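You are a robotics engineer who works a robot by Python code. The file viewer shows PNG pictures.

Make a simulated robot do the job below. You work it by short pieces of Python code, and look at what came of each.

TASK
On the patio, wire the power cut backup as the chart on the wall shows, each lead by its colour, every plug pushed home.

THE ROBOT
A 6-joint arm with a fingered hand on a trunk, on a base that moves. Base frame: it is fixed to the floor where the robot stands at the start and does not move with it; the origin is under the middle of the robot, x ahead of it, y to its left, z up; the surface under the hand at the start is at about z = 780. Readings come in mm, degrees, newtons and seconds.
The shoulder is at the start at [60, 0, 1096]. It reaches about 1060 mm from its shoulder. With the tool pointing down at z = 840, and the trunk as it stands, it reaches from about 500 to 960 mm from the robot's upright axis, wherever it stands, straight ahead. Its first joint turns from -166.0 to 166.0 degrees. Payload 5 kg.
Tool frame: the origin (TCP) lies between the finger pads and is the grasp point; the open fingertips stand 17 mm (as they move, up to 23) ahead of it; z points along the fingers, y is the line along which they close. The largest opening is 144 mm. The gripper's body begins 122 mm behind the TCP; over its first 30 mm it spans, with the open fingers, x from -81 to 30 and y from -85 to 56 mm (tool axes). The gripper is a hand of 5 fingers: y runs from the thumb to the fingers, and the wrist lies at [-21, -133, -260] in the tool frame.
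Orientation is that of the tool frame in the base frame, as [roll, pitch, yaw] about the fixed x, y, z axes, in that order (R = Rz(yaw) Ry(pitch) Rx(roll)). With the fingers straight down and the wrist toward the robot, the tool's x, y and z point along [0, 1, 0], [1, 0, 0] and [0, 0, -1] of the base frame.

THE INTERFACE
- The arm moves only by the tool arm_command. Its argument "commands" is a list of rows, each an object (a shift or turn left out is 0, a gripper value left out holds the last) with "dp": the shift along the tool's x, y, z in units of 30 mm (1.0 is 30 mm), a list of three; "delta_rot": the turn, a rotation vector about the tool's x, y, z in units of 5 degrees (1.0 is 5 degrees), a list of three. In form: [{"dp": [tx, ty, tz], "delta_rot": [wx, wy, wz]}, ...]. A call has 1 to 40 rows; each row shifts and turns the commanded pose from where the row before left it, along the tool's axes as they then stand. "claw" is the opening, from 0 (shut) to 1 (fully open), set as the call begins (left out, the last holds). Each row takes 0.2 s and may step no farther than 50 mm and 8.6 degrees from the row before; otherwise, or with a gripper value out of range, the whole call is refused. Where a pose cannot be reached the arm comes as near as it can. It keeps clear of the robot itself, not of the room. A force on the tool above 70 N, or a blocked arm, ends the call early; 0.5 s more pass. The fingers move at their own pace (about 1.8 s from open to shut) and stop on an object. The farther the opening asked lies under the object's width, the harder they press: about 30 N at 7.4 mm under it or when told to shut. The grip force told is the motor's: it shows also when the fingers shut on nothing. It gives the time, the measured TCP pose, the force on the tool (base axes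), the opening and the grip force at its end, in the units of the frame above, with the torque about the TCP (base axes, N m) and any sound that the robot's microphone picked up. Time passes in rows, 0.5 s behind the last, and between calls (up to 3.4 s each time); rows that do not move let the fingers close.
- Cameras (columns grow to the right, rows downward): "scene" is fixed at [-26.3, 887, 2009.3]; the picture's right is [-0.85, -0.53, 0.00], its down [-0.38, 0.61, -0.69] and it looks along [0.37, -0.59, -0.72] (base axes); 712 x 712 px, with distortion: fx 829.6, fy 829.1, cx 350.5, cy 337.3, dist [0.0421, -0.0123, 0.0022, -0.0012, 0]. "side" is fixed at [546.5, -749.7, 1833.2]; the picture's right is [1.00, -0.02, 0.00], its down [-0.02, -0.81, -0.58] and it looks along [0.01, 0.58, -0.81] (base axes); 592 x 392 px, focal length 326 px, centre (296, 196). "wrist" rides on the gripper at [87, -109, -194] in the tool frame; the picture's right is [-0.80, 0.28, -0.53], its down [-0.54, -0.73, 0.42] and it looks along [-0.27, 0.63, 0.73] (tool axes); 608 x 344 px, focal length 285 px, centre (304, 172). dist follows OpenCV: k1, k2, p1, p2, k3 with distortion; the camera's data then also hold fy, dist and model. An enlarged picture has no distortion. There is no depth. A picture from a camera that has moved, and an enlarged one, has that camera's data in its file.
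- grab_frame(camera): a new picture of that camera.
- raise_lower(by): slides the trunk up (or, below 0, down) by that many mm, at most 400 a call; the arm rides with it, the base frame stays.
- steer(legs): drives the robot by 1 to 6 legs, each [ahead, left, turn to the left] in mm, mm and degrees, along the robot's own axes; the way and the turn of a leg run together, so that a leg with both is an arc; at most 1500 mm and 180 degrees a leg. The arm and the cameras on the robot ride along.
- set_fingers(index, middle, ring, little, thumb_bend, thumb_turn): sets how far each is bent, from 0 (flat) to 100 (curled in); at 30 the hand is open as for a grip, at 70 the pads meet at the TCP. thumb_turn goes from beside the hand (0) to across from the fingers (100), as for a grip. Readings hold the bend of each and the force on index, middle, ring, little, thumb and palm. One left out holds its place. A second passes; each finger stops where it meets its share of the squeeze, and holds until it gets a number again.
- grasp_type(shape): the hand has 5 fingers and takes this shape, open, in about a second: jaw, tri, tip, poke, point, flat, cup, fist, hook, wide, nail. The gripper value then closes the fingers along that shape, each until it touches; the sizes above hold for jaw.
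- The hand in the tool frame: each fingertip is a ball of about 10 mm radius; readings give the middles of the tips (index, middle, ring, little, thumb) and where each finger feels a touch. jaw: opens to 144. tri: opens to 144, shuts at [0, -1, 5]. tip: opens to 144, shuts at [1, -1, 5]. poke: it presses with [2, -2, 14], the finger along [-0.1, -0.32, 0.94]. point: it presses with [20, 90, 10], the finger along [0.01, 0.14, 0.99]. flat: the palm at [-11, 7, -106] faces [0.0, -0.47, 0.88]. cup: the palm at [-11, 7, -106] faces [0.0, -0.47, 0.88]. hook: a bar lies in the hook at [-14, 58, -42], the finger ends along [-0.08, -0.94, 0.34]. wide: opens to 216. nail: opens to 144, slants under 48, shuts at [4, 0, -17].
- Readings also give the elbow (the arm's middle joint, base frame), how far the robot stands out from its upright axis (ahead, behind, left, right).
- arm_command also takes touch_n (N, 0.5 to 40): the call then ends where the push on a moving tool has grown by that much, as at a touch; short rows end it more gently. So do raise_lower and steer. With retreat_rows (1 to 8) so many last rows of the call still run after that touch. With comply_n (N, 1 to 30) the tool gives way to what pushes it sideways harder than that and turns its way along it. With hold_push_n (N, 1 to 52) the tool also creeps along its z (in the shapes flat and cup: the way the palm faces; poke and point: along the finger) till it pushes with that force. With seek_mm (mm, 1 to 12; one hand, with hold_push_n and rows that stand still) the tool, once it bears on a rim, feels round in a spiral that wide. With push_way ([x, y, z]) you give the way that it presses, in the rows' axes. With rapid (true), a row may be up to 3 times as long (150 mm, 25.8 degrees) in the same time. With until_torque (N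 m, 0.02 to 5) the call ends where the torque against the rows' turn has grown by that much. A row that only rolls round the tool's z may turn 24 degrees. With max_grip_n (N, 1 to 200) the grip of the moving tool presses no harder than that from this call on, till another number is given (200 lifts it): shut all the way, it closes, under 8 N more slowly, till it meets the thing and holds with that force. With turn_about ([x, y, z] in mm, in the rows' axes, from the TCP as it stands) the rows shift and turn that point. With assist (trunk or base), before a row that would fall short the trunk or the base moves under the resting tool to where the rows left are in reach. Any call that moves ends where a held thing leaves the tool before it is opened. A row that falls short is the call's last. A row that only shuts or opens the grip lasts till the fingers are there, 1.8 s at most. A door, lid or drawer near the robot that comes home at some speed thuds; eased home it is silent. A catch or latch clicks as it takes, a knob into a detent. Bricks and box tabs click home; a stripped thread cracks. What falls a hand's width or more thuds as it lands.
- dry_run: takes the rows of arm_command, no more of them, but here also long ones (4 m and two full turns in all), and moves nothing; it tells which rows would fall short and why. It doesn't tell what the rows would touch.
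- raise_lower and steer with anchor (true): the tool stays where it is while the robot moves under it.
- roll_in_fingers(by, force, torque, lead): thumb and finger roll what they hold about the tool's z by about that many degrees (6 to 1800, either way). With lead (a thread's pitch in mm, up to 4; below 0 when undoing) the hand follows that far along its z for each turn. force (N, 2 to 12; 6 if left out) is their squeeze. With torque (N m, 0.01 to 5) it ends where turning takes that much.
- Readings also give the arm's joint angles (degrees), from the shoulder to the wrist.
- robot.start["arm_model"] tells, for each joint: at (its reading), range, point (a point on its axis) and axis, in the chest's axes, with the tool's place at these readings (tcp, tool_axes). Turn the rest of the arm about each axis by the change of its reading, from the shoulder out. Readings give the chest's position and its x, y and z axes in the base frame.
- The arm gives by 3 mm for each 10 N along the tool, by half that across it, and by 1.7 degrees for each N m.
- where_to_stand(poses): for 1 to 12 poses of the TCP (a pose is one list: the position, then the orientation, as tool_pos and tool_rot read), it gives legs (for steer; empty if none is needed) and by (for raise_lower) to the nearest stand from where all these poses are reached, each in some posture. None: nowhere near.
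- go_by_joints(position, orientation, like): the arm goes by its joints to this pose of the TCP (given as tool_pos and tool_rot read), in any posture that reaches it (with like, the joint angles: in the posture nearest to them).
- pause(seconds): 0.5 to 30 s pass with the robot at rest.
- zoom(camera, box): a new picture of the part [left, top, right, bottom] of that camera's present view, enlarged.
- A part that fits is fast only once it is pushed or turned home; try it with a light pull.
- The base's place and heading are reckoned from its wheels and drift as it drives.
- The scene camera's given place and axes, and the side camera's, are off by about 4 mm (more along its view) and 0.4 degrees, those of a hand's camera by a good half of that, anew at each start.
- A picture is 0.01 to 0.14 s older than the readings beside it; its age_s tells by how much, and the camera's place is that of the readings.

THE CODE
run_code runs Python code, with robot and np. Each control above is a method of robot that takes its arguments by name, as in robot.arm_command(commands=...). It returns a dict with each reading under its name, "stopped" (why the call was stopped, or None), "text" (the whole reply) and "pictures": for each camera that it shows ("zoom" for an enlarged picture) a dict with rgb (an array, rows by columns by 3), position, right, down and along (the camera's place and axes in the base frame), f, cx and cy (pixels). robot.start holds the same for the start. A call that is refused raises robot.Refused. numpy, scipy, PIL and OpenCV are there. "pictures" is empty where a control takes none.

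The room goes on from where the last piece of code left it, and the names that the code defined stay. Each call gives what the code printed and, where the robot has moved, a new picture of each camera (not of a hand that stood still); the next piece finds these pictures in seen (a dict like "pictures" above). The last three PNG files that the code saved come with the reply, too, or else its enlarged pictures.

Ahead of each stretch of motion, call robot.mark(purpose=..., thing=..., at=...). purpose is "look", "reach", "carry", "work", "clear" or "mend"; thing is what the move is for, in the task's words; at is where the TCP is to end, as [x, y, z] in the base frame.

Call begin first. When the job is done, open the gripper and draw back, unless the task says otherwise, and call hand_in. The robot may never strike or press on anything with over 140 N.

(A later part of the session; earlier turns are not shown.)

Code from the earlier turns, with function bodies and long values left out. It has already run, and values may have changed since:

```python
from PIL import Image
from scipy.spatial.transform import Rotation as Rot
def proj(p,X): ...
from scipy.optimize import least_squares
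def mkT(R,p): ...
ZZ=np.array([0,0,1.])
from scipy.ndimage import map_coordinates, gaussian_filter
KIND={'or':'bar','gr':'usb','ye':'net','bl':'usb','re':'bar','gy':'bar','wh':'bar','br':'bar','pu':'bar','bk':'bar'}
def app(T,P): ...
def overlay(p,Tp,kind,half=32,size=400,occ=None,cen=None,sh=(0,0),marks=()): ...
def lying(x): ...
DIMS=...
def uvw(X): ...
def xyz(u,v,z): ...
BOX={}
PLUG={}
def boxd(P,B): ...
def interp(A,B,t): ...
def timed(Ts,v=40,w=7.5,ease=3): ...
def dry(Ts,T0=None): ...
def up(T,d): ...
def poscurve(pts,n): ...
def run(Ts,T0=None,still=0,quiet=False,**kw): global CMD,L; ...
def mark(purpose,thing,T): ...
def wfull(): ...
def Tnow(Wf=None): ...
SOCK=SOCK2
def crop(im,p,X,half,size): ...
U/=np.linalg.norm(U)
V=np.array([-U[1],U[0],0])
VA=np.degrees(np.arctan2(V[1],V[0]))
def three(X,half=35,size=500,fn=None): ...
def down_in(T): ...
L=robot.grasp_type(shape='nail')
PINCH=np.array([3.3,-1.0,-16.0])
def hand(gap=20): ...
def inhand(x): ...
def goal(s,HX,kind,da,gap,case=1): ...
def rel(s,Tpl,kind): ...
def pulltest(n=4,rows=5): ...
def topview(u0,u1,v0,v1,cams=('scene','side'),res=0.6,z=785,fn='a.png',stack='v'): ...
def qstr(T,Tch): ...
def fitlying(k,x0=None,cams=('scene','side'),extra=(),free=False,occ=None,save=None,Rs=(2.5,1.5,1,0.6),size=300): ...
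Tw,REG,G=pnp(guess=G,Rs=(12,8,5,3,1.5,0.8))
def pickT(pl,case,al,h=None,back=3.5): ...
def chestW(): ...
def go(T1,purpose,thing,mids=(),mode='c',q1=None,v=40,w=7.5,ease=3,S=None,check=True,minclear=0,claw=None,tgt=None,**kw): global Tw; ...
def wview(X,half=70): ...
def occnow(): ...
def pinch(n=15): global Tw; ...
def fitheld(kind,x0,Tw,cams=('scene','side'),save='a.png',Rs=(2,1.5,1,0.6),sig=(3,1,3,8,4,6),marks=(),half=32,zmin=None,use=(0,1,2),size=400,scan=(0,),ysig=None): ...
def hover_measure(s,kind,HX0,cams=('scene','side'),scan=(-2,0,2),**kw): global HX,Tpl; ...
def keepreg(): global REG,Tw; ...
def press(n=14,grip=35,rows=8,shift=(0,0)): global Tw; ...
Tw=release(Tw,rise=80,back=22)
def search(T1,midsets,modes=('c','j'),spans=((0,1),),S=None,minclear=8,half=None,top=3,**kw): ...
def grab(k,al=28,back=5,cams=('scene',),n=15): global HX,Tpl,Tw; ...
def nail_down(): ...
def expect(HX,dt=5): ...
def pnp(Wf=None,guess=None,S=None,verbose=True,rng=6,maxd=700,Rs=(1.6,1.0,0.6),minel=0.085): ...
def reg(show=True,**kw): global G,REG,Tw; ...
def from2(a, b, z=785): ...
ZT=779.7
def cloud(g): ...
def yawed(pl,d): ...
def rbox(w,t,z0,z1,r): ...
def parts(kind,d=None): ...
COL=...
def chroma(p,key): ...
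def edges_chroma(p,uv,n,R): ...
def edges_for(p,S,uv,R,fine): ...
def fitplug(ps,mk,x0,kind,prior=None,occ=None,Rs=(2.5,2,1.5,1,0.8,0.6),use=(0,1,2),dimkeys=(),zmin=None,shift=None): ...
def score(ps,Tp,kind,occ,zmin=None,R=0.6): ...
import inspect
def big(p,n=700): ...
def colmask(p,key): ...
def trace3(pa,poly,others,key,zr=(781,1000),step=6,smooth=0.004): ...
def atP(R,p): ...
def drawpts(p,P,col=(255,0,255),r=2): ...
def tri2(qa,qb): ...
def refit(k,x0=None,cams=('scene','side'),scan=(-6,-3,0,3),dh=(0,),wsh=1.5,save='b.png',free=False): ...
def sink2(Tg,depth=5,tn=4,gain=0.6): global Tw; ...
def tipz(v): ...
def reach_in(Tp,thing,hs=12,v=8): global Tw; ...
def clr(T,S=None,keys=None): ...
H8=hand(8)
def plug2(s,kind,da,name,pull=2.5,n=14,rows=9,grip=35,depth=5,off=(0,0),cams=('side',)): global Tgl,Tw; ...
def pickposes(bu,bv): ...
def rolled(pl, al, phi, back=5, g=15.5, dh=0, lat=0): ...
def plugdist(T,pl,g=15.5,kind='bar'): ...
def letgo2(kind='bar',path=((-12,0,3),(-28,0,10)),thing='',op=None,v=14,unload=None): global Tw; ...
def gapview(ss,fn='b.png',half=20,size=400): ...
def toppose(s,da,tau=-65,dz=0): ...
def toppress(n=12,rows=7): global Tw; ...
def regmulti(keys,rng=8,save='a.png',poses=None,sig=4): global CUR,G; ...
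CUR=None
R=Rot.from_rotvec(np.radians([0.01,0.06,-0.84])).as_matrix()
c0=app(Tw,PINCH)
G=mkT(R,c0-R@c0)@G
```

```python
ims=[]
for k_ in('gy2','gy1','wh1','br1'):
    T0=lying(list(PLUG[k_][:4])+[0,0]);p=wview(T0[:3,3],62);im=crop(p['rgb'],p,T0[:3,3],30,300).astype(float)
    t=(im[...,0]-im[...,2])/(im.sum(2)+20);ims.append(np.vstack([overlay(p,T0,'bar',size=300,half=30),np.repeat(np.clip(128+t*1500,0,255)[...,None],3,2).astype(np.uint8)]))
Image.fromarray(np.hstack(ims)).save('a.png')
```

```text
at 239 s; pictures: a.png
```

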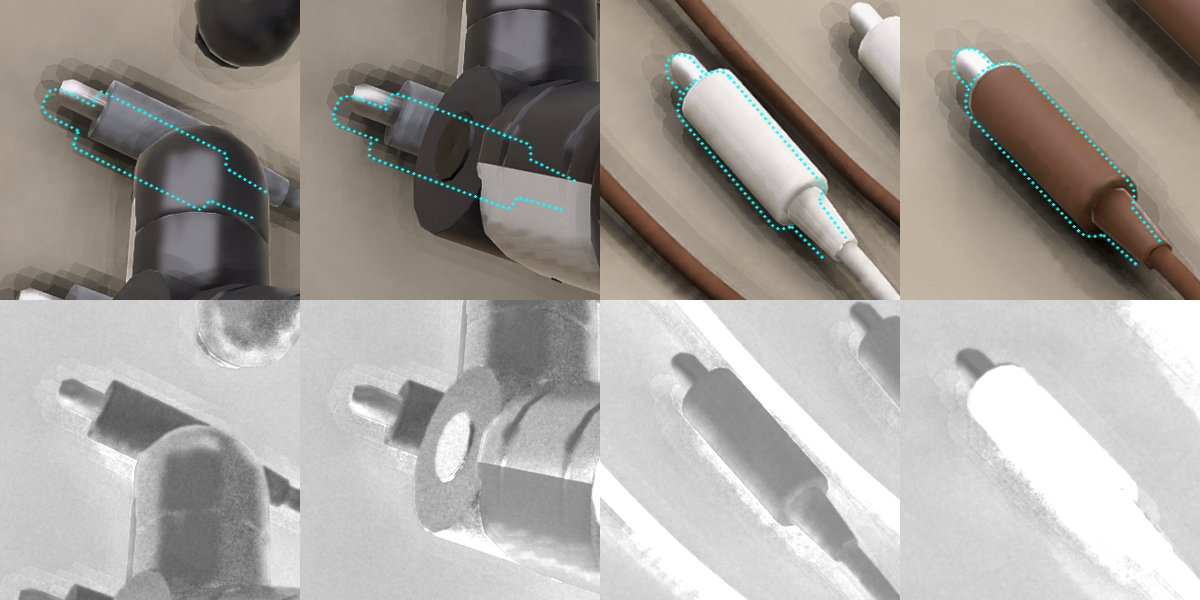

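```python
_chroma0=chroma
COL['gy']=(130,135,150);COL['wh']=(235,235,235)
def chroma(p,key):
    if key not in('gy','wh'): return _chroma0(p,key)
    if p.get('_ck')!=key:
        g=gaussian_filter(np.asarray(p['rgb']).astype(np.float32),(0.9,0.9,0));t=(g[...,0]-g[...,2])/(g.sum(-1)+20)
        p['_c']=np.clip((0.045-t)/(0.075 if key=='gy' else 0.05),-0.1,0.75);p['_ck']=key
    return p['_c']
regmulti(['gy2','gy1','wh1','wh2','br1','br2'],rng=6);print(uvw(app(Tw,PINCH)))
```

```text
gy2 [-2.7  2. ] [(74, 0.78)]; gy1 [-2.7  2.1] [(48, 0.92)]; wh1 [-1.   0.6] [(143, 0.62)]; wh2 [-0.6  1. ] [(143, 0.46)]; br1 [-0.6 -0.1] [(158, 0.92)]; br2 [-0.2  0. ] [(161, 0.55)]; 
regmulti [ 3.34  0.6   0.4  -0.11 -0.01 -0.55] res [-0.8  0.2  0.2  0.1  0.4 -0.3] offset [ 7.36 -7.95  0.26]
[266.14 437.38 821.46]
at 239 s; pictures: a.png
```

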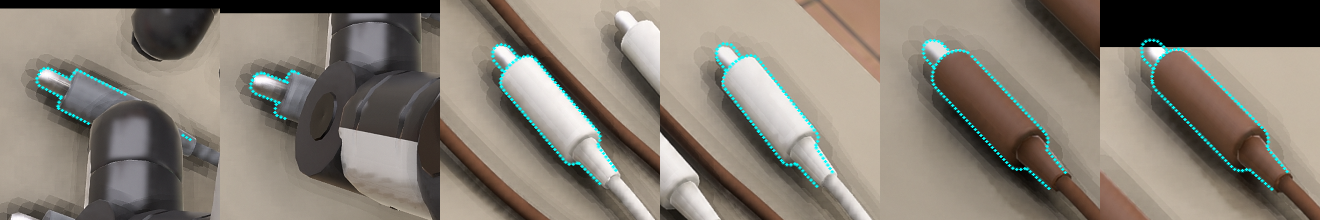

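```python
CUR='gy'
Tp=rolled(PLUG['gy2'],10,8,back=2,lat=1)
reach_in(up(Tp,1.0),'grey plug, to lift it over the white lead',hs=10,v=7)
x0=(np.linalg.inv(Tw)@lying(list(PLUG['gy2'])+[0,0]))[:3,3];print(x0)
HX,Tpl=fitheld('bar',[*x0,10,0,0],Tw,scan=(-2,0,2),cams=('side',),sig=(3,3,3,3,8,3),save='b.png')
three(PLUG['gy2'][:3],60)
```

```text
at [1.94 1.5  0.71] [-0.1, -0.3, 0.3] None
[ 1.6  -0.13 -8.31]
held [ 4.1  -0.38 -6.71 11.49 -0.4  -0.  ] back 2.6 [(109, 0.92), (128, 0.62)] [[-0.0, 0.0], [-0.1, 0.1]]
at 241 s; pictures: scene, wrist, side, b.png, a.png
```

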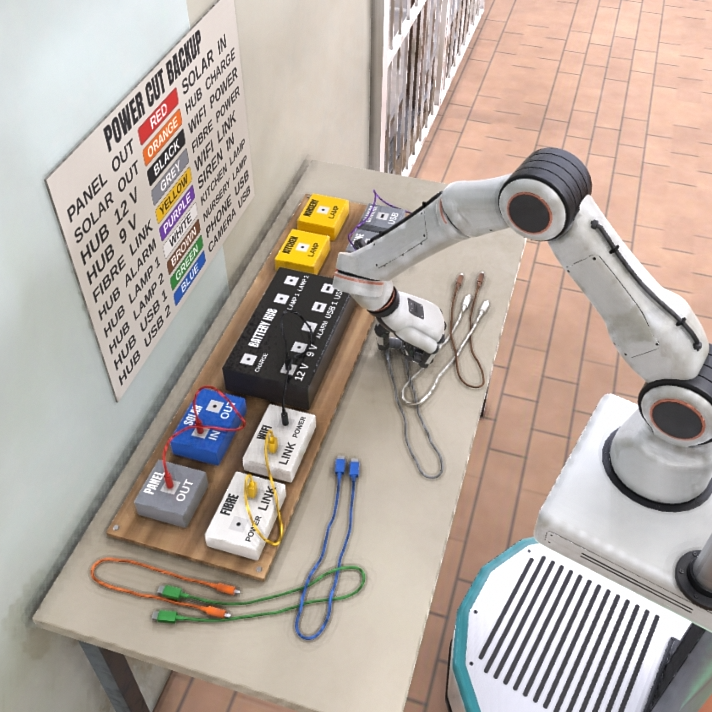

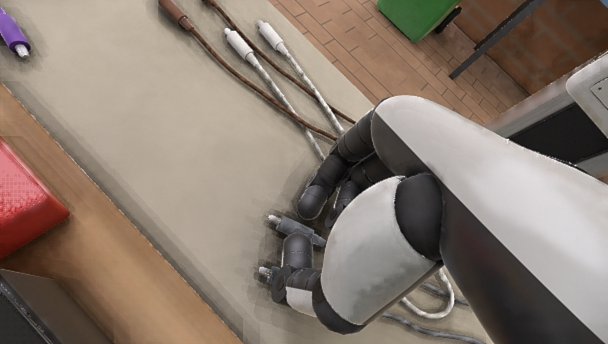

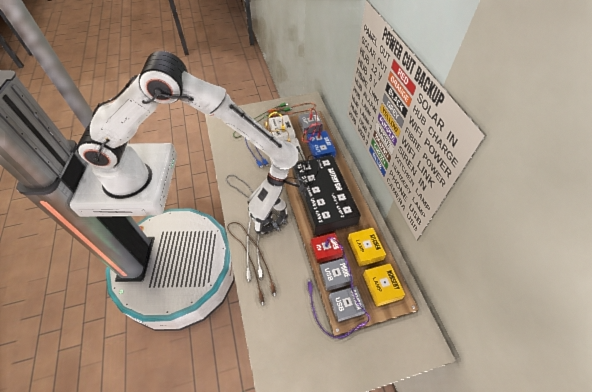

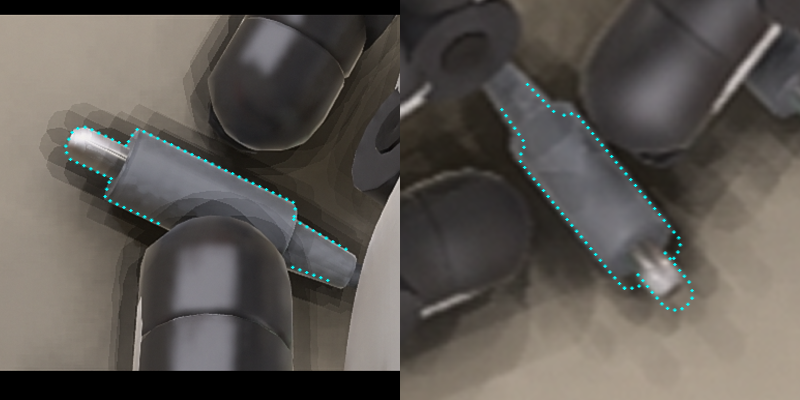

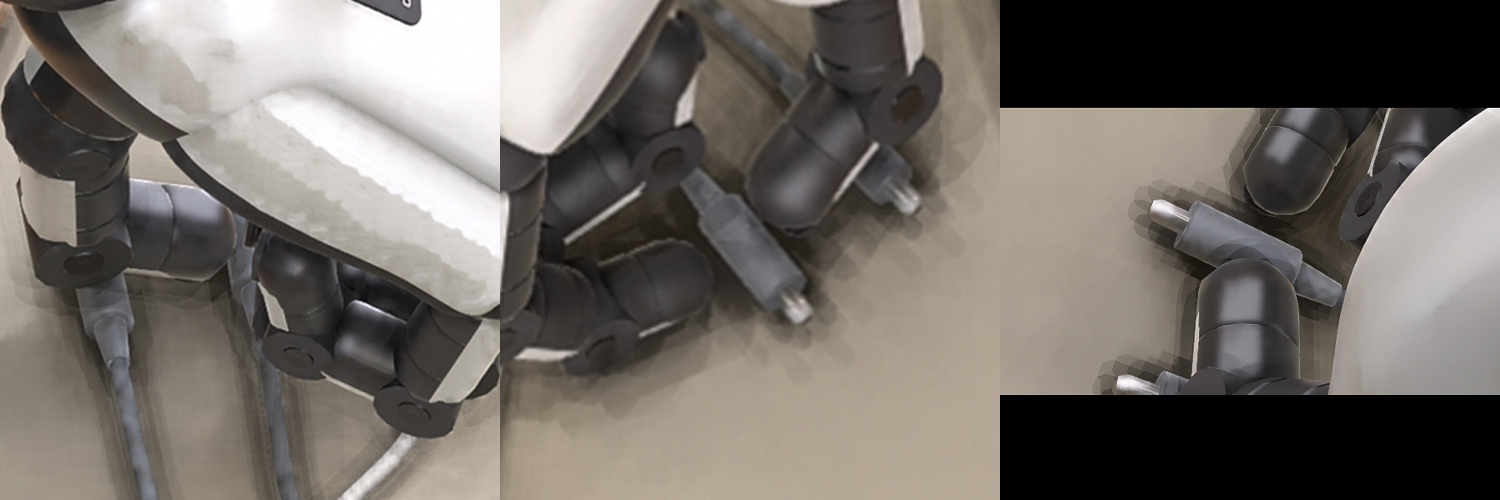

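```python
T1=up(Tw,-2.5);run([T1]*3,T0=Tw,hold_push_n=2,push_way=down_in(Tw),quiet=True);keepreg();print(L['force'],L.get('touch'),nail_down(),app(Tw,PINCH)[2]-ZT)
pinch(14)
HX,Tpl=fitheld('bar',[3.5,-0.5,-9.5,11,0,0],Tw,scan=(-2,0,2),cams=('side',),save='b.png')
xx,im=fitlying('gy1',cams=('scene','side'),occ=occnow(),Rs=(2,1,0.6))
```

```text
[-0.9, 0.4, 3.0] [[0.9, 19.8, -7.4], None, None, None, None] (True, False) 11.97787388571669
t243.3 pinch[ 481.1 -140.5  791. ] psi/tau[-144.4    9.8] F[0.7, 0.8, 3.9] Tq[0.0, 0.0, 0.0] gap6.5 grip4.3 ff[4.3, 0.1, 0.1, 0.0, 4.8] tips[[5.1, 11.8, -17.4], [3.6, -13.7, -17.9]] q[  1  42  98 -47  73 144] err[-7.2  6.7 -0.7] [0.1 0.2 0.3]  {'mean force': [0.11, -0.35, 2.36], 'touch': [[3.2, 5.3, -12.5], None, None, None, [3.6, -5.6, -14.6]], "joints allow a turn about the tool's z of": [80.0, -110.0]}
held [ 4.13 -0.2  -9.66 11.65 -2.19 -0.  ] back 2.1 [(91, 0.8), (83, 0.77)] [[-0.0, 0.0], [-0.3, -0.1]]
gy1 [ 513.28 -119.77  784.91  -50.73    0.07    0.  ] uv [245.01 466.66 784.91] ang 25 [(64, 0.61), (52, 0.83)]
at 243 s; pictures: scene, wrist, side, b.png
```

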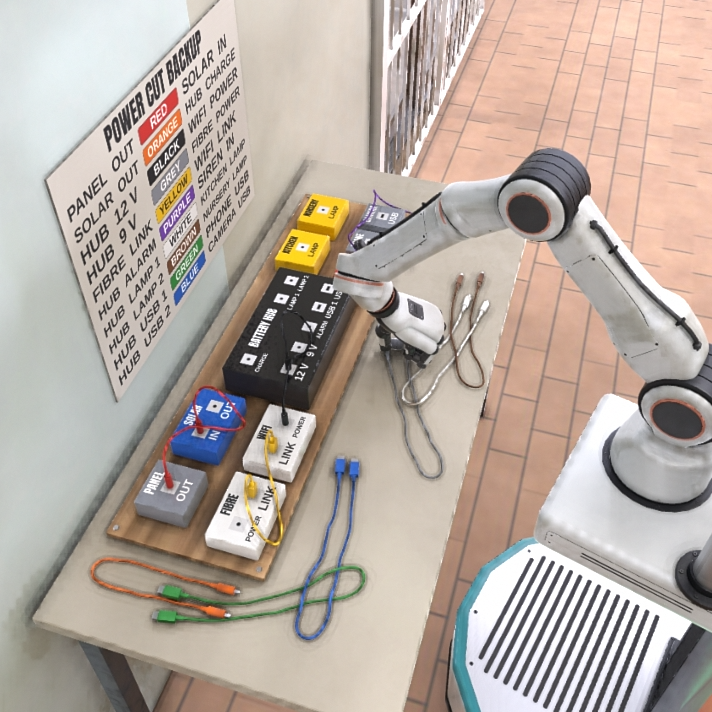

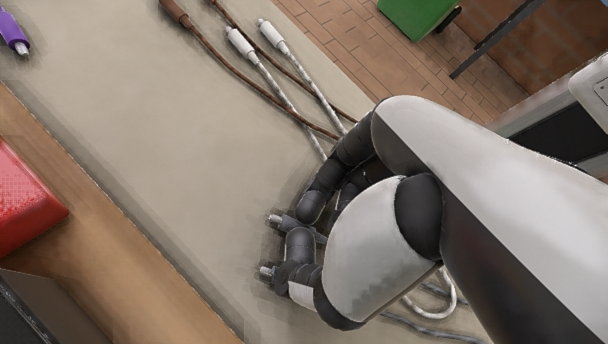

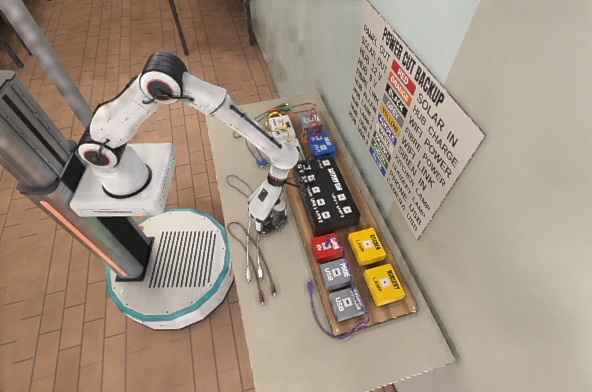

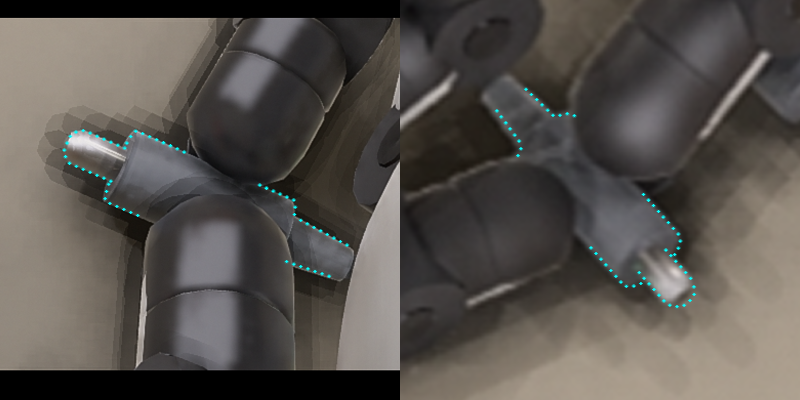

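```python
T0=Tw.copy();Tpl0=Tw@inhand(HX);c0=Tpl0[:3,3].copy();hd0=np.degrees(np.arctan2(Tpl0[1,2],Tpl0[0,2]))
c1=xyz(247,357.5,c0[2]+3.0);dh=(5+VA-90)-hd0
def moved(T,c0,c,dh):
    R=Rot.from_rotvec(np.radians(dh)*ZZ).as_matrix();return mkT(R,c-R@c0)@T
ss,P,s_=poscurve([c0,c0+12*ZZ,(c0*0.75+c1*0.25)+26*ZZ,(c0*0.2+c1*0.8)+26*ZZ,c1+10*ZZ,c1],40)
Ts=[moved(T0,c0,p,dh*np.clip((t-0.15)/0.65,0,1)) for t,p in zip(ss,P)];Tt=timed(Ts,v=13,w=5,ease=3)
print(dh,dry(Tt,Tw)[:50],qstr(Ts[-1],chestW()))
mark('carry','grey plug, over the white strand into its loop',Tt[-1]);run(Tt,T0=Tw);keepreg();print(L.get('touch'))
three(c1,70)
```

```text
-18.17191217735327 every row is in reach [3, 36, 108, -40, 73, 157] / [3, 36, 108, -179, -73, 17]x self124 arm168
t245.9 pinch[ 402.4 -139.8  793.4] psi/tau[-162.8   10.2] F[-0.6, 0.6, 0.8] Tq[0.01, 0.02, -0.02] gap2.6 grip6.3 ff[5.5, 0.1, 0.0, 0.1, 6.0] tips[[5.3, 12.2, -15.9], [3.6, -13.7, -17.9]] q[  3  37 108 -40  73 157] err[-5.1  7.5 -0.8] [-0.2  0.1 -0. ]  {'touch': [[1.6, 3.9, -9.9], None, None, None, [1.9, -5.7, -11.1]], "joints allow a turn about the tool's z of": [50.0, -120.0]}
[[1.6, 3.9, -9.9], None, None, None, [1.9, -5.7, -11.1]]
at 246 s; pictures: scene, wrist, side, a.png
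```

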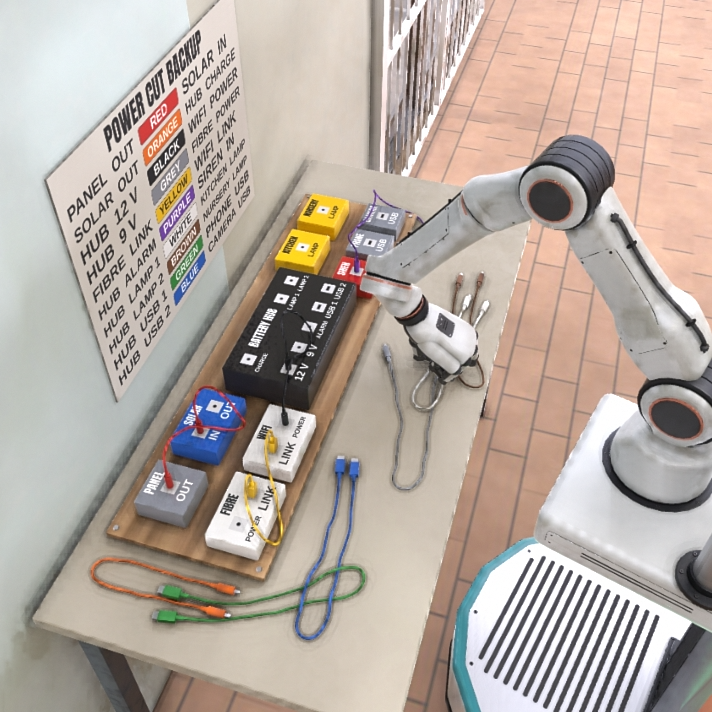

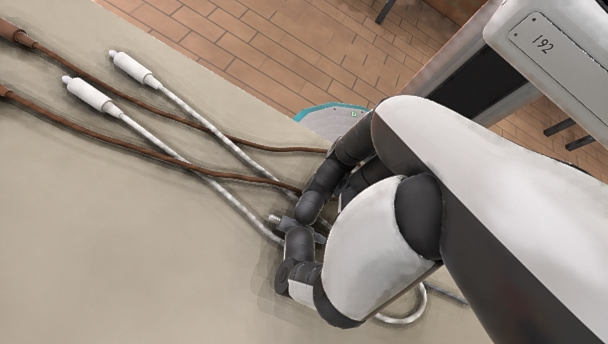

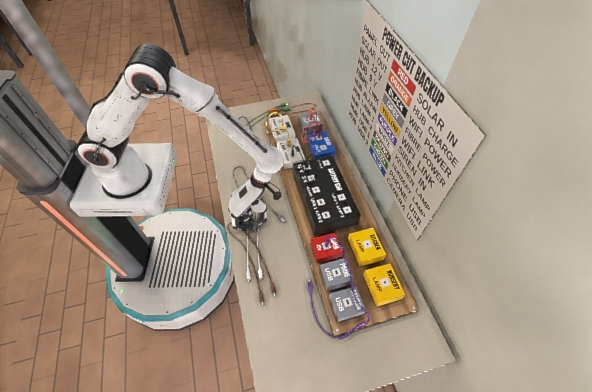

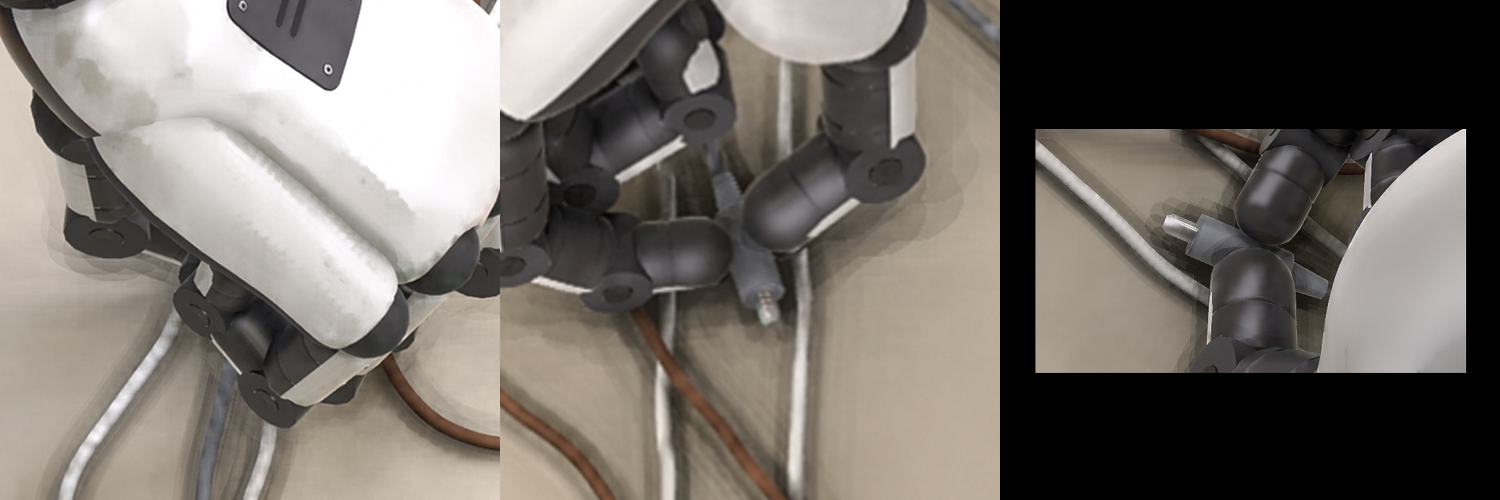

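```python
T1=up(Tw,-1.5);mark('clear','grey plug',up(Tw,22))
run([T1,T1,T1,up(Tw,4),up(Tw,13),up(Tw,22)],T0=Tw,claw=15/144);keepreg()
xx,im=fitlying('gy1',cams=('scene','side'),occ=occnow(),Rs=(2,1,0.6));PLUG['gy1']=xx[:4]
Tp=pickT(PLUG['gy1'],1,27,back=5);Th=up(Tp,24);y=Tp[:3,1]
for sw,h in((0,8.5),(7,8),(12,4.2),(14,1.7),(14,0),(16,0)):
    Q=uvw(app(up(Tp,y*sw+h*ZZ),cloud(15.5)));print(sw,h,'board',boxd(Q,BOX['BOARD']).min().round(1),end='; ')
k=search(Th,[[xyz(243,410,832)]],spans=((0,1),),S=hand(15),minclear=5,lift=(0,0,0),pre=(0,0,8),half=1,top=1)
go(Th,'reach','grey plug for FIBRE POWER',S=hand(15),v=22,w=6,ease=3,tgt=Tp,**k)
regmulti(['gy1','wh1','wh2','br1','br2'],rng=4);print(uvw(app(Tw,PINCH)),uvw(app(Th,PINCH)))
topview(-60,560,250,540,res=0.55,cams=('scene',),fn='b.png')
```

```text
t247.6 pinch[ 402.6 -140.   815. ] psi/tau[-162.7   10.3] F[1.0, 0.0, 0.4] Tq[0.02, -0.04, -0.03] gap15.6 grip0.1 ff[0.0, 0.0, 0.0, 0.1, 0.0] tips[[4.7, 17.8, -15.0], [2.7, -18.8, -16.4]] q[  3  34 108 -41  76 155] err[-6.2  7.9 -0.3] [-0.1  0.1  0.3]  {"joints allow a turn about the tool's z of": [50.0, -110.0]}
gy1 [ 511.43 -118.07  784.78  -48.71    0.03   -0.  ] uv [242.89 465.3  784.78] ang 27 [(109, 0.5), (128, 0.7)]
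0 8.5 board 5.8; 7 8 board 10.1; 12 4.2 board 10.9; 14 1.7 board 10.6; 14 0 board 9.5; 16 0 board 10.9; 142 mids 0 j  {'ok': True, 'q': [-10, 45, 97, -65, 82, 161], 'marg': 11, 'jump': 1, 'clear': (18.8, 'BOARD', (2, -50, -26)), 'arm': 122, 'selfc': 115, 'rot': 30, 'jt': 74, 'mid': (47.1, 'TABLE')}
246,356,815 ψ-162 τ10 e-8 | 245,372,823 ψ-159 τ12 e-8 | 244,388,829 ψ-155 τ15 e-7 | 243,407,831 ψ-150 τ18 e-5 | 241,426,831 ψ-145 τ21 e-3 | 239,449,828 ψ-141 τ24 e-1 | 238,462,824 ψ-139 τ26 e0 | 238,463,814 ψ-138 τ26 e0
8 {'ok': True, 'q': [-10, 45, 97, -65, 82, 161], 'marg': 11, 'jump': 0, 'clear': (18.8, 'BOARD', (2, -50, -26)), 'arm': 119, 'selfc': 115, 'rot': 30, 'jt': 74, 'mid': (46.6, 'TABLE')}
t249.6 pinch[ 502.5 -104.4  813.5] psi/tau[-138.5   27.1] F[-0.3, 0.3, -0.2] Tq[0.02, -0.03, -0.01] gap15.5 grip0.0 ff[0.0, 0.0, 0.0, 0.0, 0.0] tips[[4.7, 17.8, -15.0], [2.7, -18.8, -16.4]] q[-10  45  97 -65  82 161] err[-5.6  9.8 -1.2] [-0.3  0.1  0.2]  {"joints allow a turn about the tool's z of": [30.0, -120.0]}
gy1 [-1.2 -1.4] [(76, 0.54)]; wh1 [3.4 0.3] [(121, 0.7)]; wh2 [ 3.2 -0.1] [(117, 0.67)]; br1 [ 3.5 -1.7] [(122, 0.5)]; br2 [ 3.8 -0.4] [(125, 0.71)]; 
regmulti [-2.57  1.53 -0.29 -0.06 -0.   -0.13] res [-0.3  0.4  0.3 -0.4] offset [ 4.94 -6.49  0.12]
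[235.36 463.61 814.06] [238.43 463.05 814.71]
at 250 s; pictures: scene, wrist, side, a.png, b.png
```

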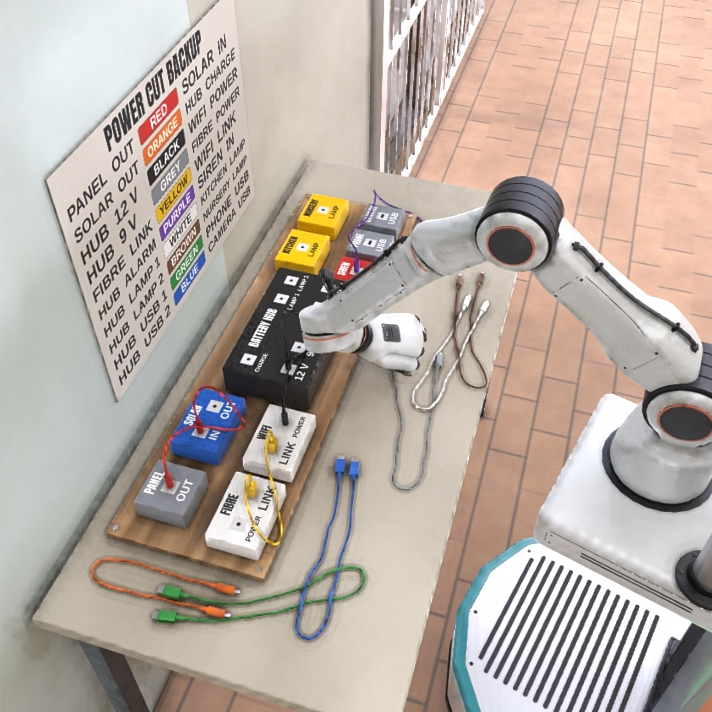

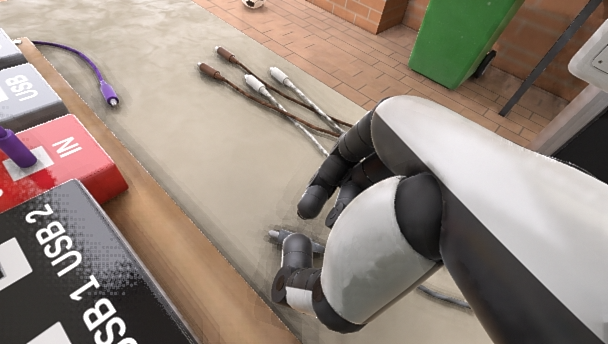

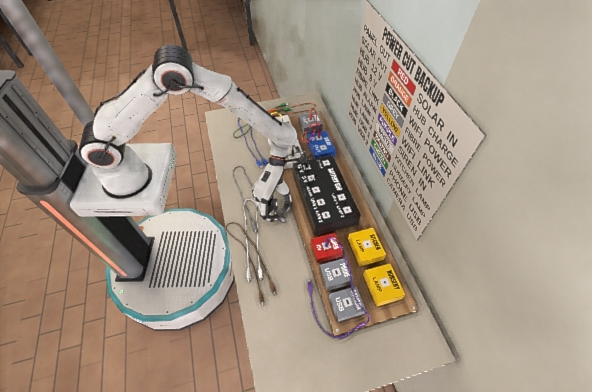

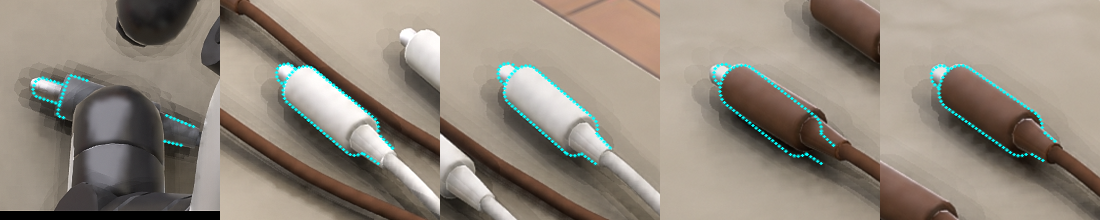

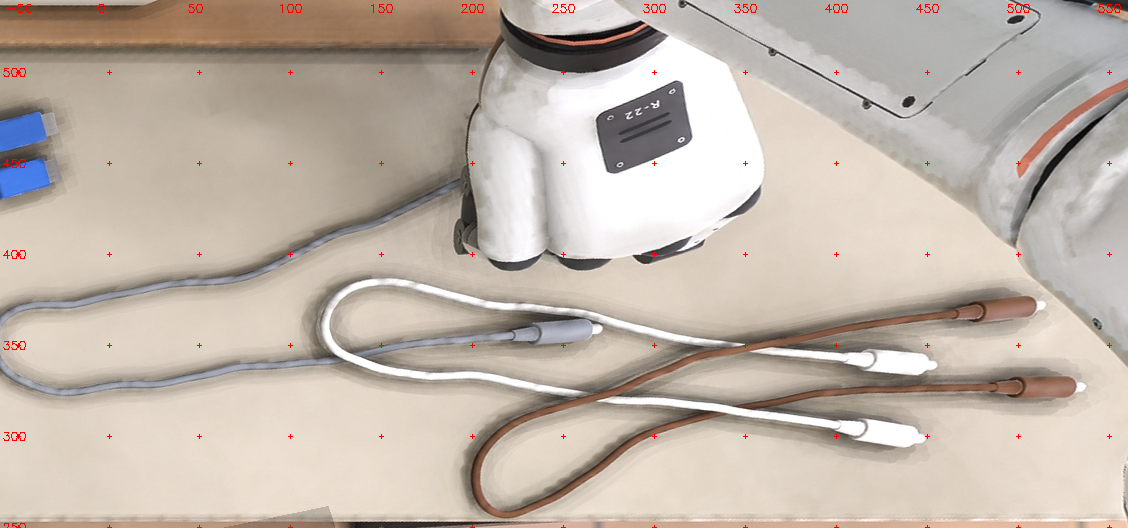

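```python
CUR=None
xx,im=fitlying('gy1',x0=[513.0,-119.5,784.9,-50.5],cams=('side',),occ=occnow(),Rs=(2,1,0.6),save='b.png');PLUG['gy1']=xx[:4]
regmulti(['gy1','wh1','wh2','br2'],rng=4);print(uvw(app(Tw,PINCH)))
Tp=pickT(PLUG['gy1'],1,27,back=5);y=Tp[:3,1]
for sw,h in((0,0),(3,0),(6,0),(0,7)):
    Q=uvw(app(up(Tp,y*sw+h*ZZ),cloud(15.5)));print(sw,h,'board',boxd(Q,BOX['BOARD']).min().round(1),end='; ')
print(BOX['BOARD'])
```

```text
gy1 [ 513.16 -120.06  784.91  -49.23   -0.01   -0.  ] uv [245.25 466.48 784.91] ang 26 [(106, 0.82)]
gy1 [-5.7 -2.2] [(92, 0.67)]; wh1 [-0.1  0.2] [(121, 0.71)]; wh2 [-0.3 -0.3] [(117, 0.62)]; br2 [ 0.2 -0.2] [(124, 0.69)]; 
regmulti [ 0.14  0.02 -0.12  0.   -0.    0.  ] res [-0.  0.] offset [ 5.08 -6.47 -0.  ]
[235.38 463.75 813.95]
0 0 board -0.6; 3 0 board 1.1; 6 0 board 3.1; 0 7 board 3.6; [[-295.77  513.74  740.  ]
 [ 681.39  792.81  791.6 ]]
at 250 s; pictures: b.png, a.png
```

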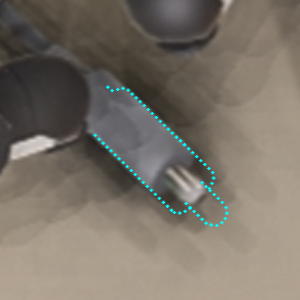

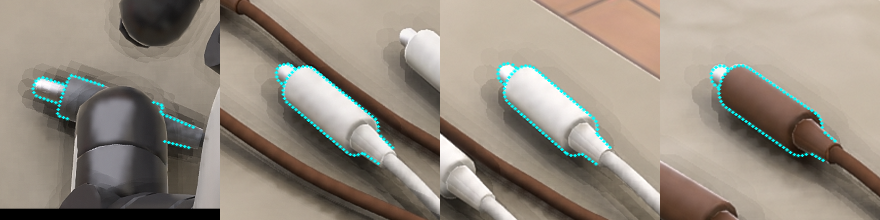

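```python
xx=refit('gy1',cams=('side',),scan=(-8,-6,-4),wsh=1.0,save='b.png');PLUG['gy1']=xx[:4]
Tp=pickT(PLUG['gy1'],1,27,back=5);y=Tp[:3,1]
for sw,h in((0,0),(3,0),(6,0),(0,7)):
    Q=uvw(app(up(Tp,y*sw+h*ZZ),cloud(15.5)));print(sw,h,'board',boxd(Q,BOX['BOARD']).min().round(1),end='; ')
```

```text
gy1 [ 508.72 -115.05  784.93  -48.44   -0.2    -0.  ] uv [239.29 463.44 784.93] ang 27 [(94, 0.91), (93, 0.86)] [[-0.0, 0.0], [-0.8, 0.2]]
0 0 board 1.6; 3 0 board 3.6; 6 0 board 5.6; 0 7 board 6.3;
at 250 s; pictures: b.png
```

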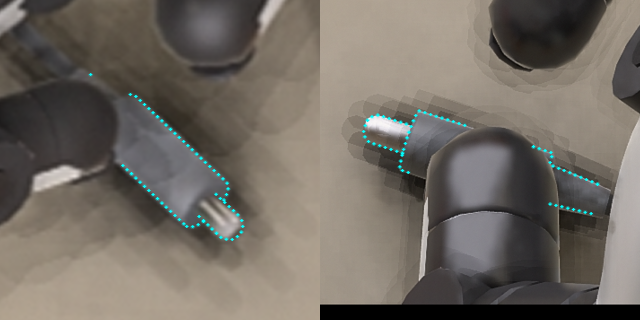

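```python
def setdown2(Tp,sweep=0,thing='',hs=7,drift=0,stop=1.0):
    global Tw
    y=Tp[:3,1].copy();y[2]=0;y/=np.linalg.norm(y);a=np.cross(ZZ,y);off=[ZZ*hs*1.9,ZZ*hs]
    if abs(sweep)>5: off+=[-y*sweep*0.5+ZZ*hs*0.95-a*drift*0.4,-y*sweep*0.85+ZZ*hs*0.55-a*drift*0.8,-y*sweep+ZZ*hs*0.3-a*drift]
    off+=[-y*sweep-a*drift+stop*ZZ]
    Ts=[interp(Tw,up(Tp,off[0]),t) for t in np.linspace(0,1,5)]+[up(Tp,o_) for o_ in off[1:]]
    mark('reach',thing,Ts[-1]);Tt=timed(Ts,v=6,w=4,ease=2);run(Tt,T0=Tw,quiet=True);Tw=Tt[-1]
    print('set: F',L['force'],L.get('touch'),L['stopped'] or '')
    if not nail_down()[0] and not nail_down()[1]: run([Tw]*3,T0=Tw,hold_push_n=3,push_way=down_in(Tw),quiet=True)
    keepreg();dz=app(Tw,PINCH)[2]-app(Tp,PINCH)[2];print('down: dz %.1f'%dz,L['force'],L.get('touch'),nail_down())
    return dz
setdown2(Tp,-3,'grey plug for FIBRE POWER')
CUR='gy';grab('gy1',al=27,cams=())
print(L['fingertips'][0],L['fingertips'][4],L.get('touch'))
```

```text
set: F [-0.3, 0.2, -0.4] None 
down: dz -0.2 [0.4, 0.3, 2.8] [[-2.9, 10.7, -6.7], None, None, None, [-4.0, -17.0, -6.4]] (True, False)
held [  6.52  -3.57 -10.42  27.89   1.14  -0.  ] back 5.4 [(118, 0.97)] [[0.0, -0.0]]
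t253.7 pinch[ 496.9 -106.9  790.7] psi/tau[-138.    26.5] F[-1.2, -1.0, 3.7] Tq[0.04, -0.01, 0.01] gap5.6 grip11.7 ff[6.7, 0.0, 0.0, 0.0, 6.8] tips[[4.7, 12.3, -16.3], [3.7, -13.8, -18.7]] q[-10  47  97 -65  79 163] err[-4.7  5.9  0.1] [0.2 0.2 0.3]  {'mean force': [-0.12, 0.12, 2.29], 'touch': [[4.5, 5.4, -14.1], None, None, None, [2.3, -7.7, -13.6]], "joints allow a turn about the tool's z of": [30.0, -110.0]}
held [  6.38  -1.35 -10.96  27.29  -1.57   0.  ] back 5.1 [(101, 0.91)] [[-0.0, 0.0]]
[4.7, 12.3, -16.3] [3.7, -13.8, -18.7] [[4.5, 5.4, -14.1], None, None, None, [2.3, -7.7, -13.6]]
at 254 s; pictures: scene, wrist, side, a.png
```

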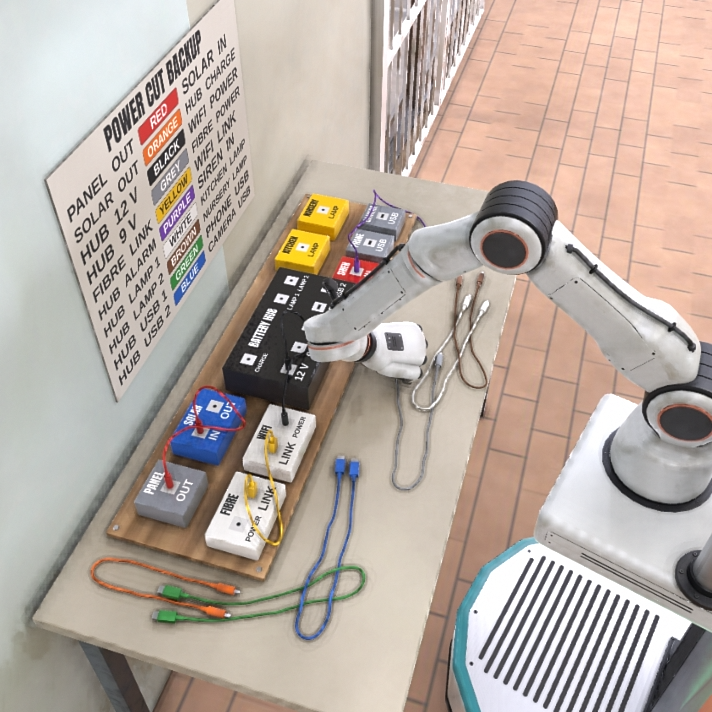

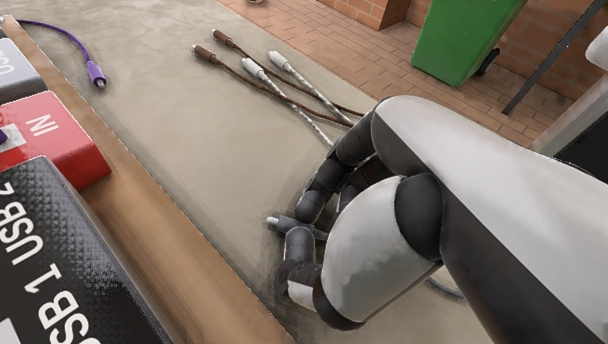

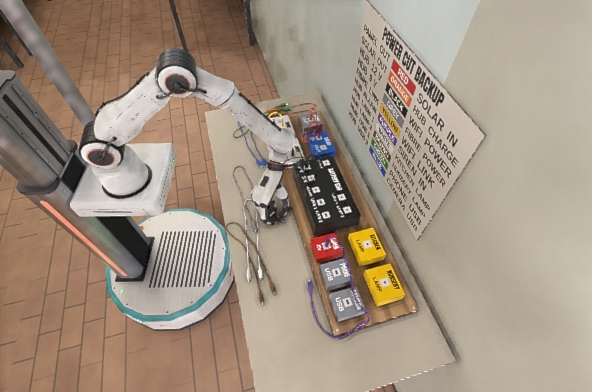

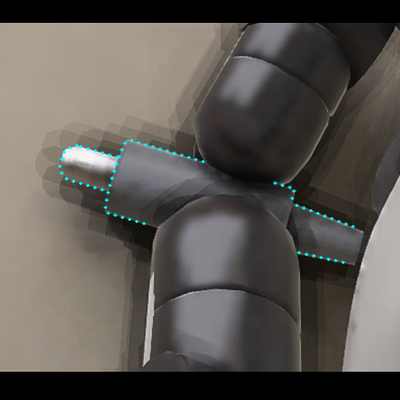

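```python
G=up(G,ZT+11-app(Tw,PINCH)[2]);keepreg();HXp=expect(HX,4)
for da in(-30,-35,-40,-45,-55):
    Tg=goal('F_POW',HXp,'bar',da,19);print(da,clr(goal('F_POW',HXp,'bar',da,-9),H8)[:3],qstr(Tg,chestW()))
Tg=goal('F_POW',HXp,'bar',-42,19)
k=search(Tg,[[xyz(150,440,870),xyz(-60,450,915),xyz(-215,520,925)],[xyz(130,420,880),xyz(-100,420,920),xyz(-235,510,925)]],modes=('j',),S=H8,minclear=-2,lift=(0,0,22),pre=(0,0,25),half=1)
```

```text
-30 [(5.7, 'FIBRE'), (20.2, 'plug F_LINK'), (25.7, 'relief F_LINK')] [-48, 37, 121, -168, 62, 78]x / [-48, 37, 121, 46, -62, -68] self143 arm154
-35 [(5.7, 'FIBRE'), (23.8, 'plug F_LINK'), (29.7, 'relief F_LINK')] [-51, 38, 119, -159, 63, 74] / [-51, 38, 119, 55, -63, -72] self143 arm154
-40 [(5.7, 'FIBRE'), (27.4, 'plug F_LINK'), (29.8, 'TABLE')] [-53, 40, 116, -150, 64, 70] / [-53, 40, 116, 64, -63, -76] self142 arm154
-45 [(5.7, 'FIBRE'), (29.8, 'TABLE'), (30.6, 'plug F_LINK')] [-55, 41, 113, -142, 65, 66] / [-55, 41, 113, 73, -65, -79] self142 arm154
-55 [(5.7, 'FIBRE'), (29.8, 'TABLE'), (36.2, 'plug F_LINK')] [-57, 45, 105, -128, 69, 57] / [-57, 45, 105, 90, -69, -85] self138 arm154
786 mids 0 j  {'ok': True, 'q': [-54, 40, 115, -147, 64, 68], 'marg': 9, 'jump': 2, 'clear': (-1.0, 'TABLE', (3, 12, -15)), 'arm': 97, 'selfc': 114, 'rot': 205, 'jt': 360, 'mid': (34.2, 'BOARD')}
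813 mids 1 j  {'ok': True, 'q': [-54, 40, 115, -147, 64, 68], 'marg': 8, 'jump': 2, 'clear': (-1.0, 'TABLE', (3, 12, -15)), 'arm': 97, 'selfc': 114, 'rot': 207, 'jt': 383, 'mid': (36.7, 'BOARD')}
235,456,790 ψ-138 τ26 e0 | 214,451,838 ψ-127 τ25 e3 | 133,439,875 ψ-94 τ16 e13 | 26,438,902 ψ-45 τ-1 e22 | -70,452,915 ψ-1 τ-25 e23 | -173,493,923 ψ37 τ-47 e16 | -227,541,919 ψ57 τ-61 e7 | -237,576,871 ψ62 τ-66 e1
at 254 s; pictures: none, as the robot has not moved
```

```python
ok=go(up(Tg,3),'carry','grey plug to FIBRE POWER',S=H8,minclear=-2,v=34,w=7,ease=4,**k)
G=up(G,-2);CUR=None
reg(rng=9);e=hover_measure('F_POW','bar',HXp)
```

```text
34 {'ok': True, 'q': [-54, 40, 115, -147, 64, 68], 'marg': 9, 'jump': 2, 'clear': (-1.0, 'TABLE', (3, 12, -15)), 'arm': 97, 'selfc': 114, 'rot': 205, 'jt': 360, 'mid': (37.9, 'BOARD')}
t261.0 pinch[490.8 382.9 873.6] psi/tau[ 63.  -66.4] F[-0.7, -1.2, 0.1] Tq[-0.02, 0.02, 0.0] gap1.9 grip6.2 ff[5.9, 0.0, 0.0, 0.0, 7.0] tips[[4.9, 10.8, -14.8], [4.1, -13.7, -17.1]] q[ -54   40  115 -147   64   69] err[-7.4  7.9 -1.2] [0.1 0.4 0.4]  {'touch': [[3.7, 3.7, -12.1], None, None, None, [2.8, -6.3, -10.0]], "joints allow a turn about the tool's z of": [190.0, -40.0]}
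pnp [-3.48 -0.65 -3.31 -0.14  0.1   0.11] sd [0.65 0.1  0.12] PANEL:0.8 F_POW:0.8 SOL_IN:0.5 F_LINK:0.6 
pnp [-0.82 -0.    0.2   0.05  0.06 -0.04] sd [0.72 0.1  0.14] PANEL:0.8 F_POW:0.7 F_LINK:0.7 
held [ 5.56 -0.22 -5.84 19.23  0.77 -0.  ] back 5.5 [(95, 0.92), (91, 0.85)] [[-0.0, -0.0], [0.0, -0.0], [0.1, -0.1]]
tip-socket (u,v,z) [-2.82 -1.56 15.84] lean(u,v) deg [-4.7 -1.8] yaw -41.8
at 261 s; pictures: scene, wrist, side, a.png
```

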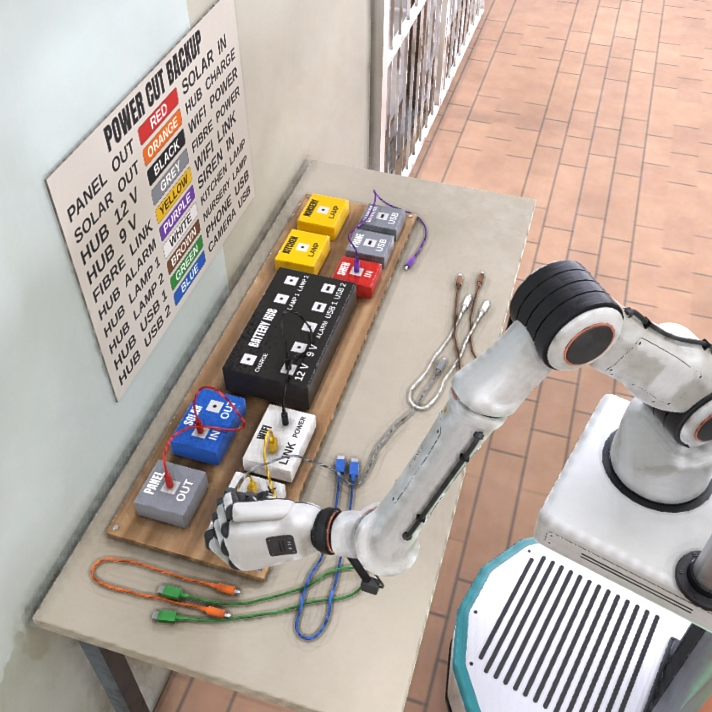

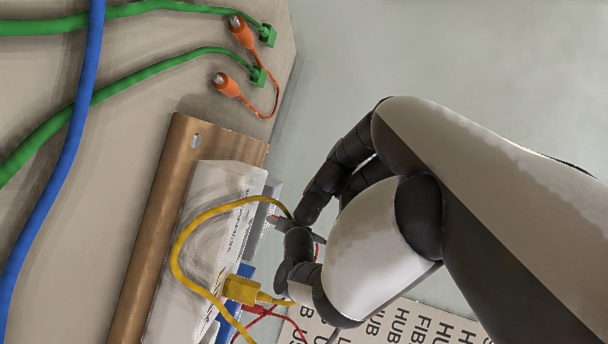

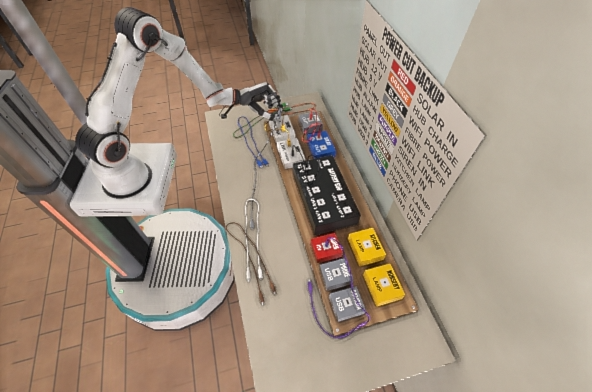

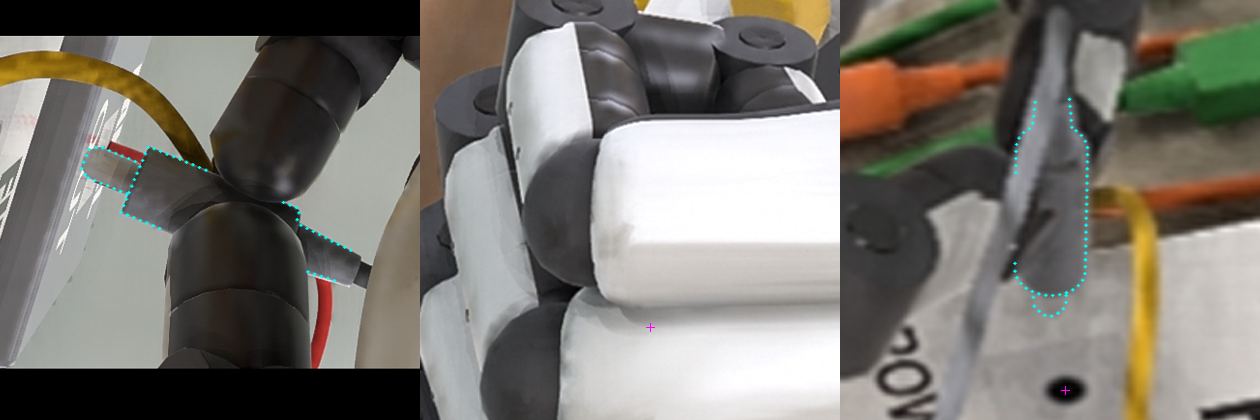

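```python
def plug3(s,kind,da,name,n=14,rows=9,grip=30,depth=5,off=(0,0),cams=('side',),remeasure=False,dopress=True):
    global Tw,Tgl,HX,Tpl
    Tg=Tgl=up(goal(s,HX,kind,da,0),off[0]*U+off[1]*V);print('seated clearance',clr(goal(s,HX,kind,da,-DIMS[kind]['nL']),hand(max(L['finger_gap'],5))))
    mark('work','%s plug into %s'%name,up(Tg,-DIMS[kind]['nL']))
    run(timed([interp(Tw,up(Tg,3.5),t) for t in np.linspace(0,1,6)],v=6,w=2.5,ease=1.5),T0=Tw,quiet=True)
    keepreg();r0=uvw(Tw[:3,3])-uvw(Tg[:3,3]);reg();print('at 3.5: reading',r0,'camera',uvw(Tw[:3,3])-uvw(Tg[:3,3]),L['force'])
    if remeasure:
        HX,Tpl=fitheld(kind,HX,Tw,marks=[SOCK[s]],half=36,size=420,cams=cams,sig=(2,1,2,4,3,3),save='c.png');e=rel(s,Tpl,kind)
        Tg=Tgl=up(Tw,-(app(Tpl,[0,0,DIMS[kind]['L']/2+DIMS[kind]['nL']])-SOCK[s])+off[0]*U+off[1]*V)
    d=sink2(Tg,depth=depth,gain=0.85);h=''
    if d[2]<-1.8 and dopress: h=press(n=n,rows=rows,grip=grip);gapview([s],fn='b.png',half=22,size=360)
    else: hover_measure(s,kind,HX,cams=cams,scan=(0,))
    return h
def lightpull(s,name,n=0.5,rows=4):
    mark('work','light pull on the %s plug'%name,Tw);pulltest(n,rows);keepreg()
h=plug3('F_POW','bar',-42,('grey','FIBRE POWER'),remeasure=True)
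if h:
    lightpull('F_POW','grey');gapview(['F_POW'],fn='a.png',half=22,size=360)
```

```text
seated clearance [(4.7, 'FIBRE'), (20.8, 'TABLE'), (33.1, 'plug F_LINK'), (38.7, 'BOARD')]
pnp: no plates in view
at 3.5: reading [ 0.02 -0.23  3.48] camera [ 0.02 -0.23  3.48] [-0.4, 0.6, -0.6]
held [ 5.09  0.31 -4.86 20.12  0.47  0.  ] back 5.5 [(95, 0.92), (106, 0.73)] [[0.0, -0.0], [0.1, 0.0]]
tip-socket (u,v,z) [0.88 1.13 3.57] lean(u,v) deg [1.2 0.6] yaw -41.7
entered: tool vs rim pose [-0.46 -1.09 -1.91] F(u,v,z) [-0.86  1.05 -1.4 ] stop 
press: sank 9.9 F [-1.8, -2.1, 11.7] mean [-0.71, -0.5, 8.48] grip 30.8 [[0.2, 3.6, -6.6], None, None, None, [-0.7, -5.8, -8.8]] heard:
at 267 s; pictures: scene, wrist, side, c.png, b.png
```

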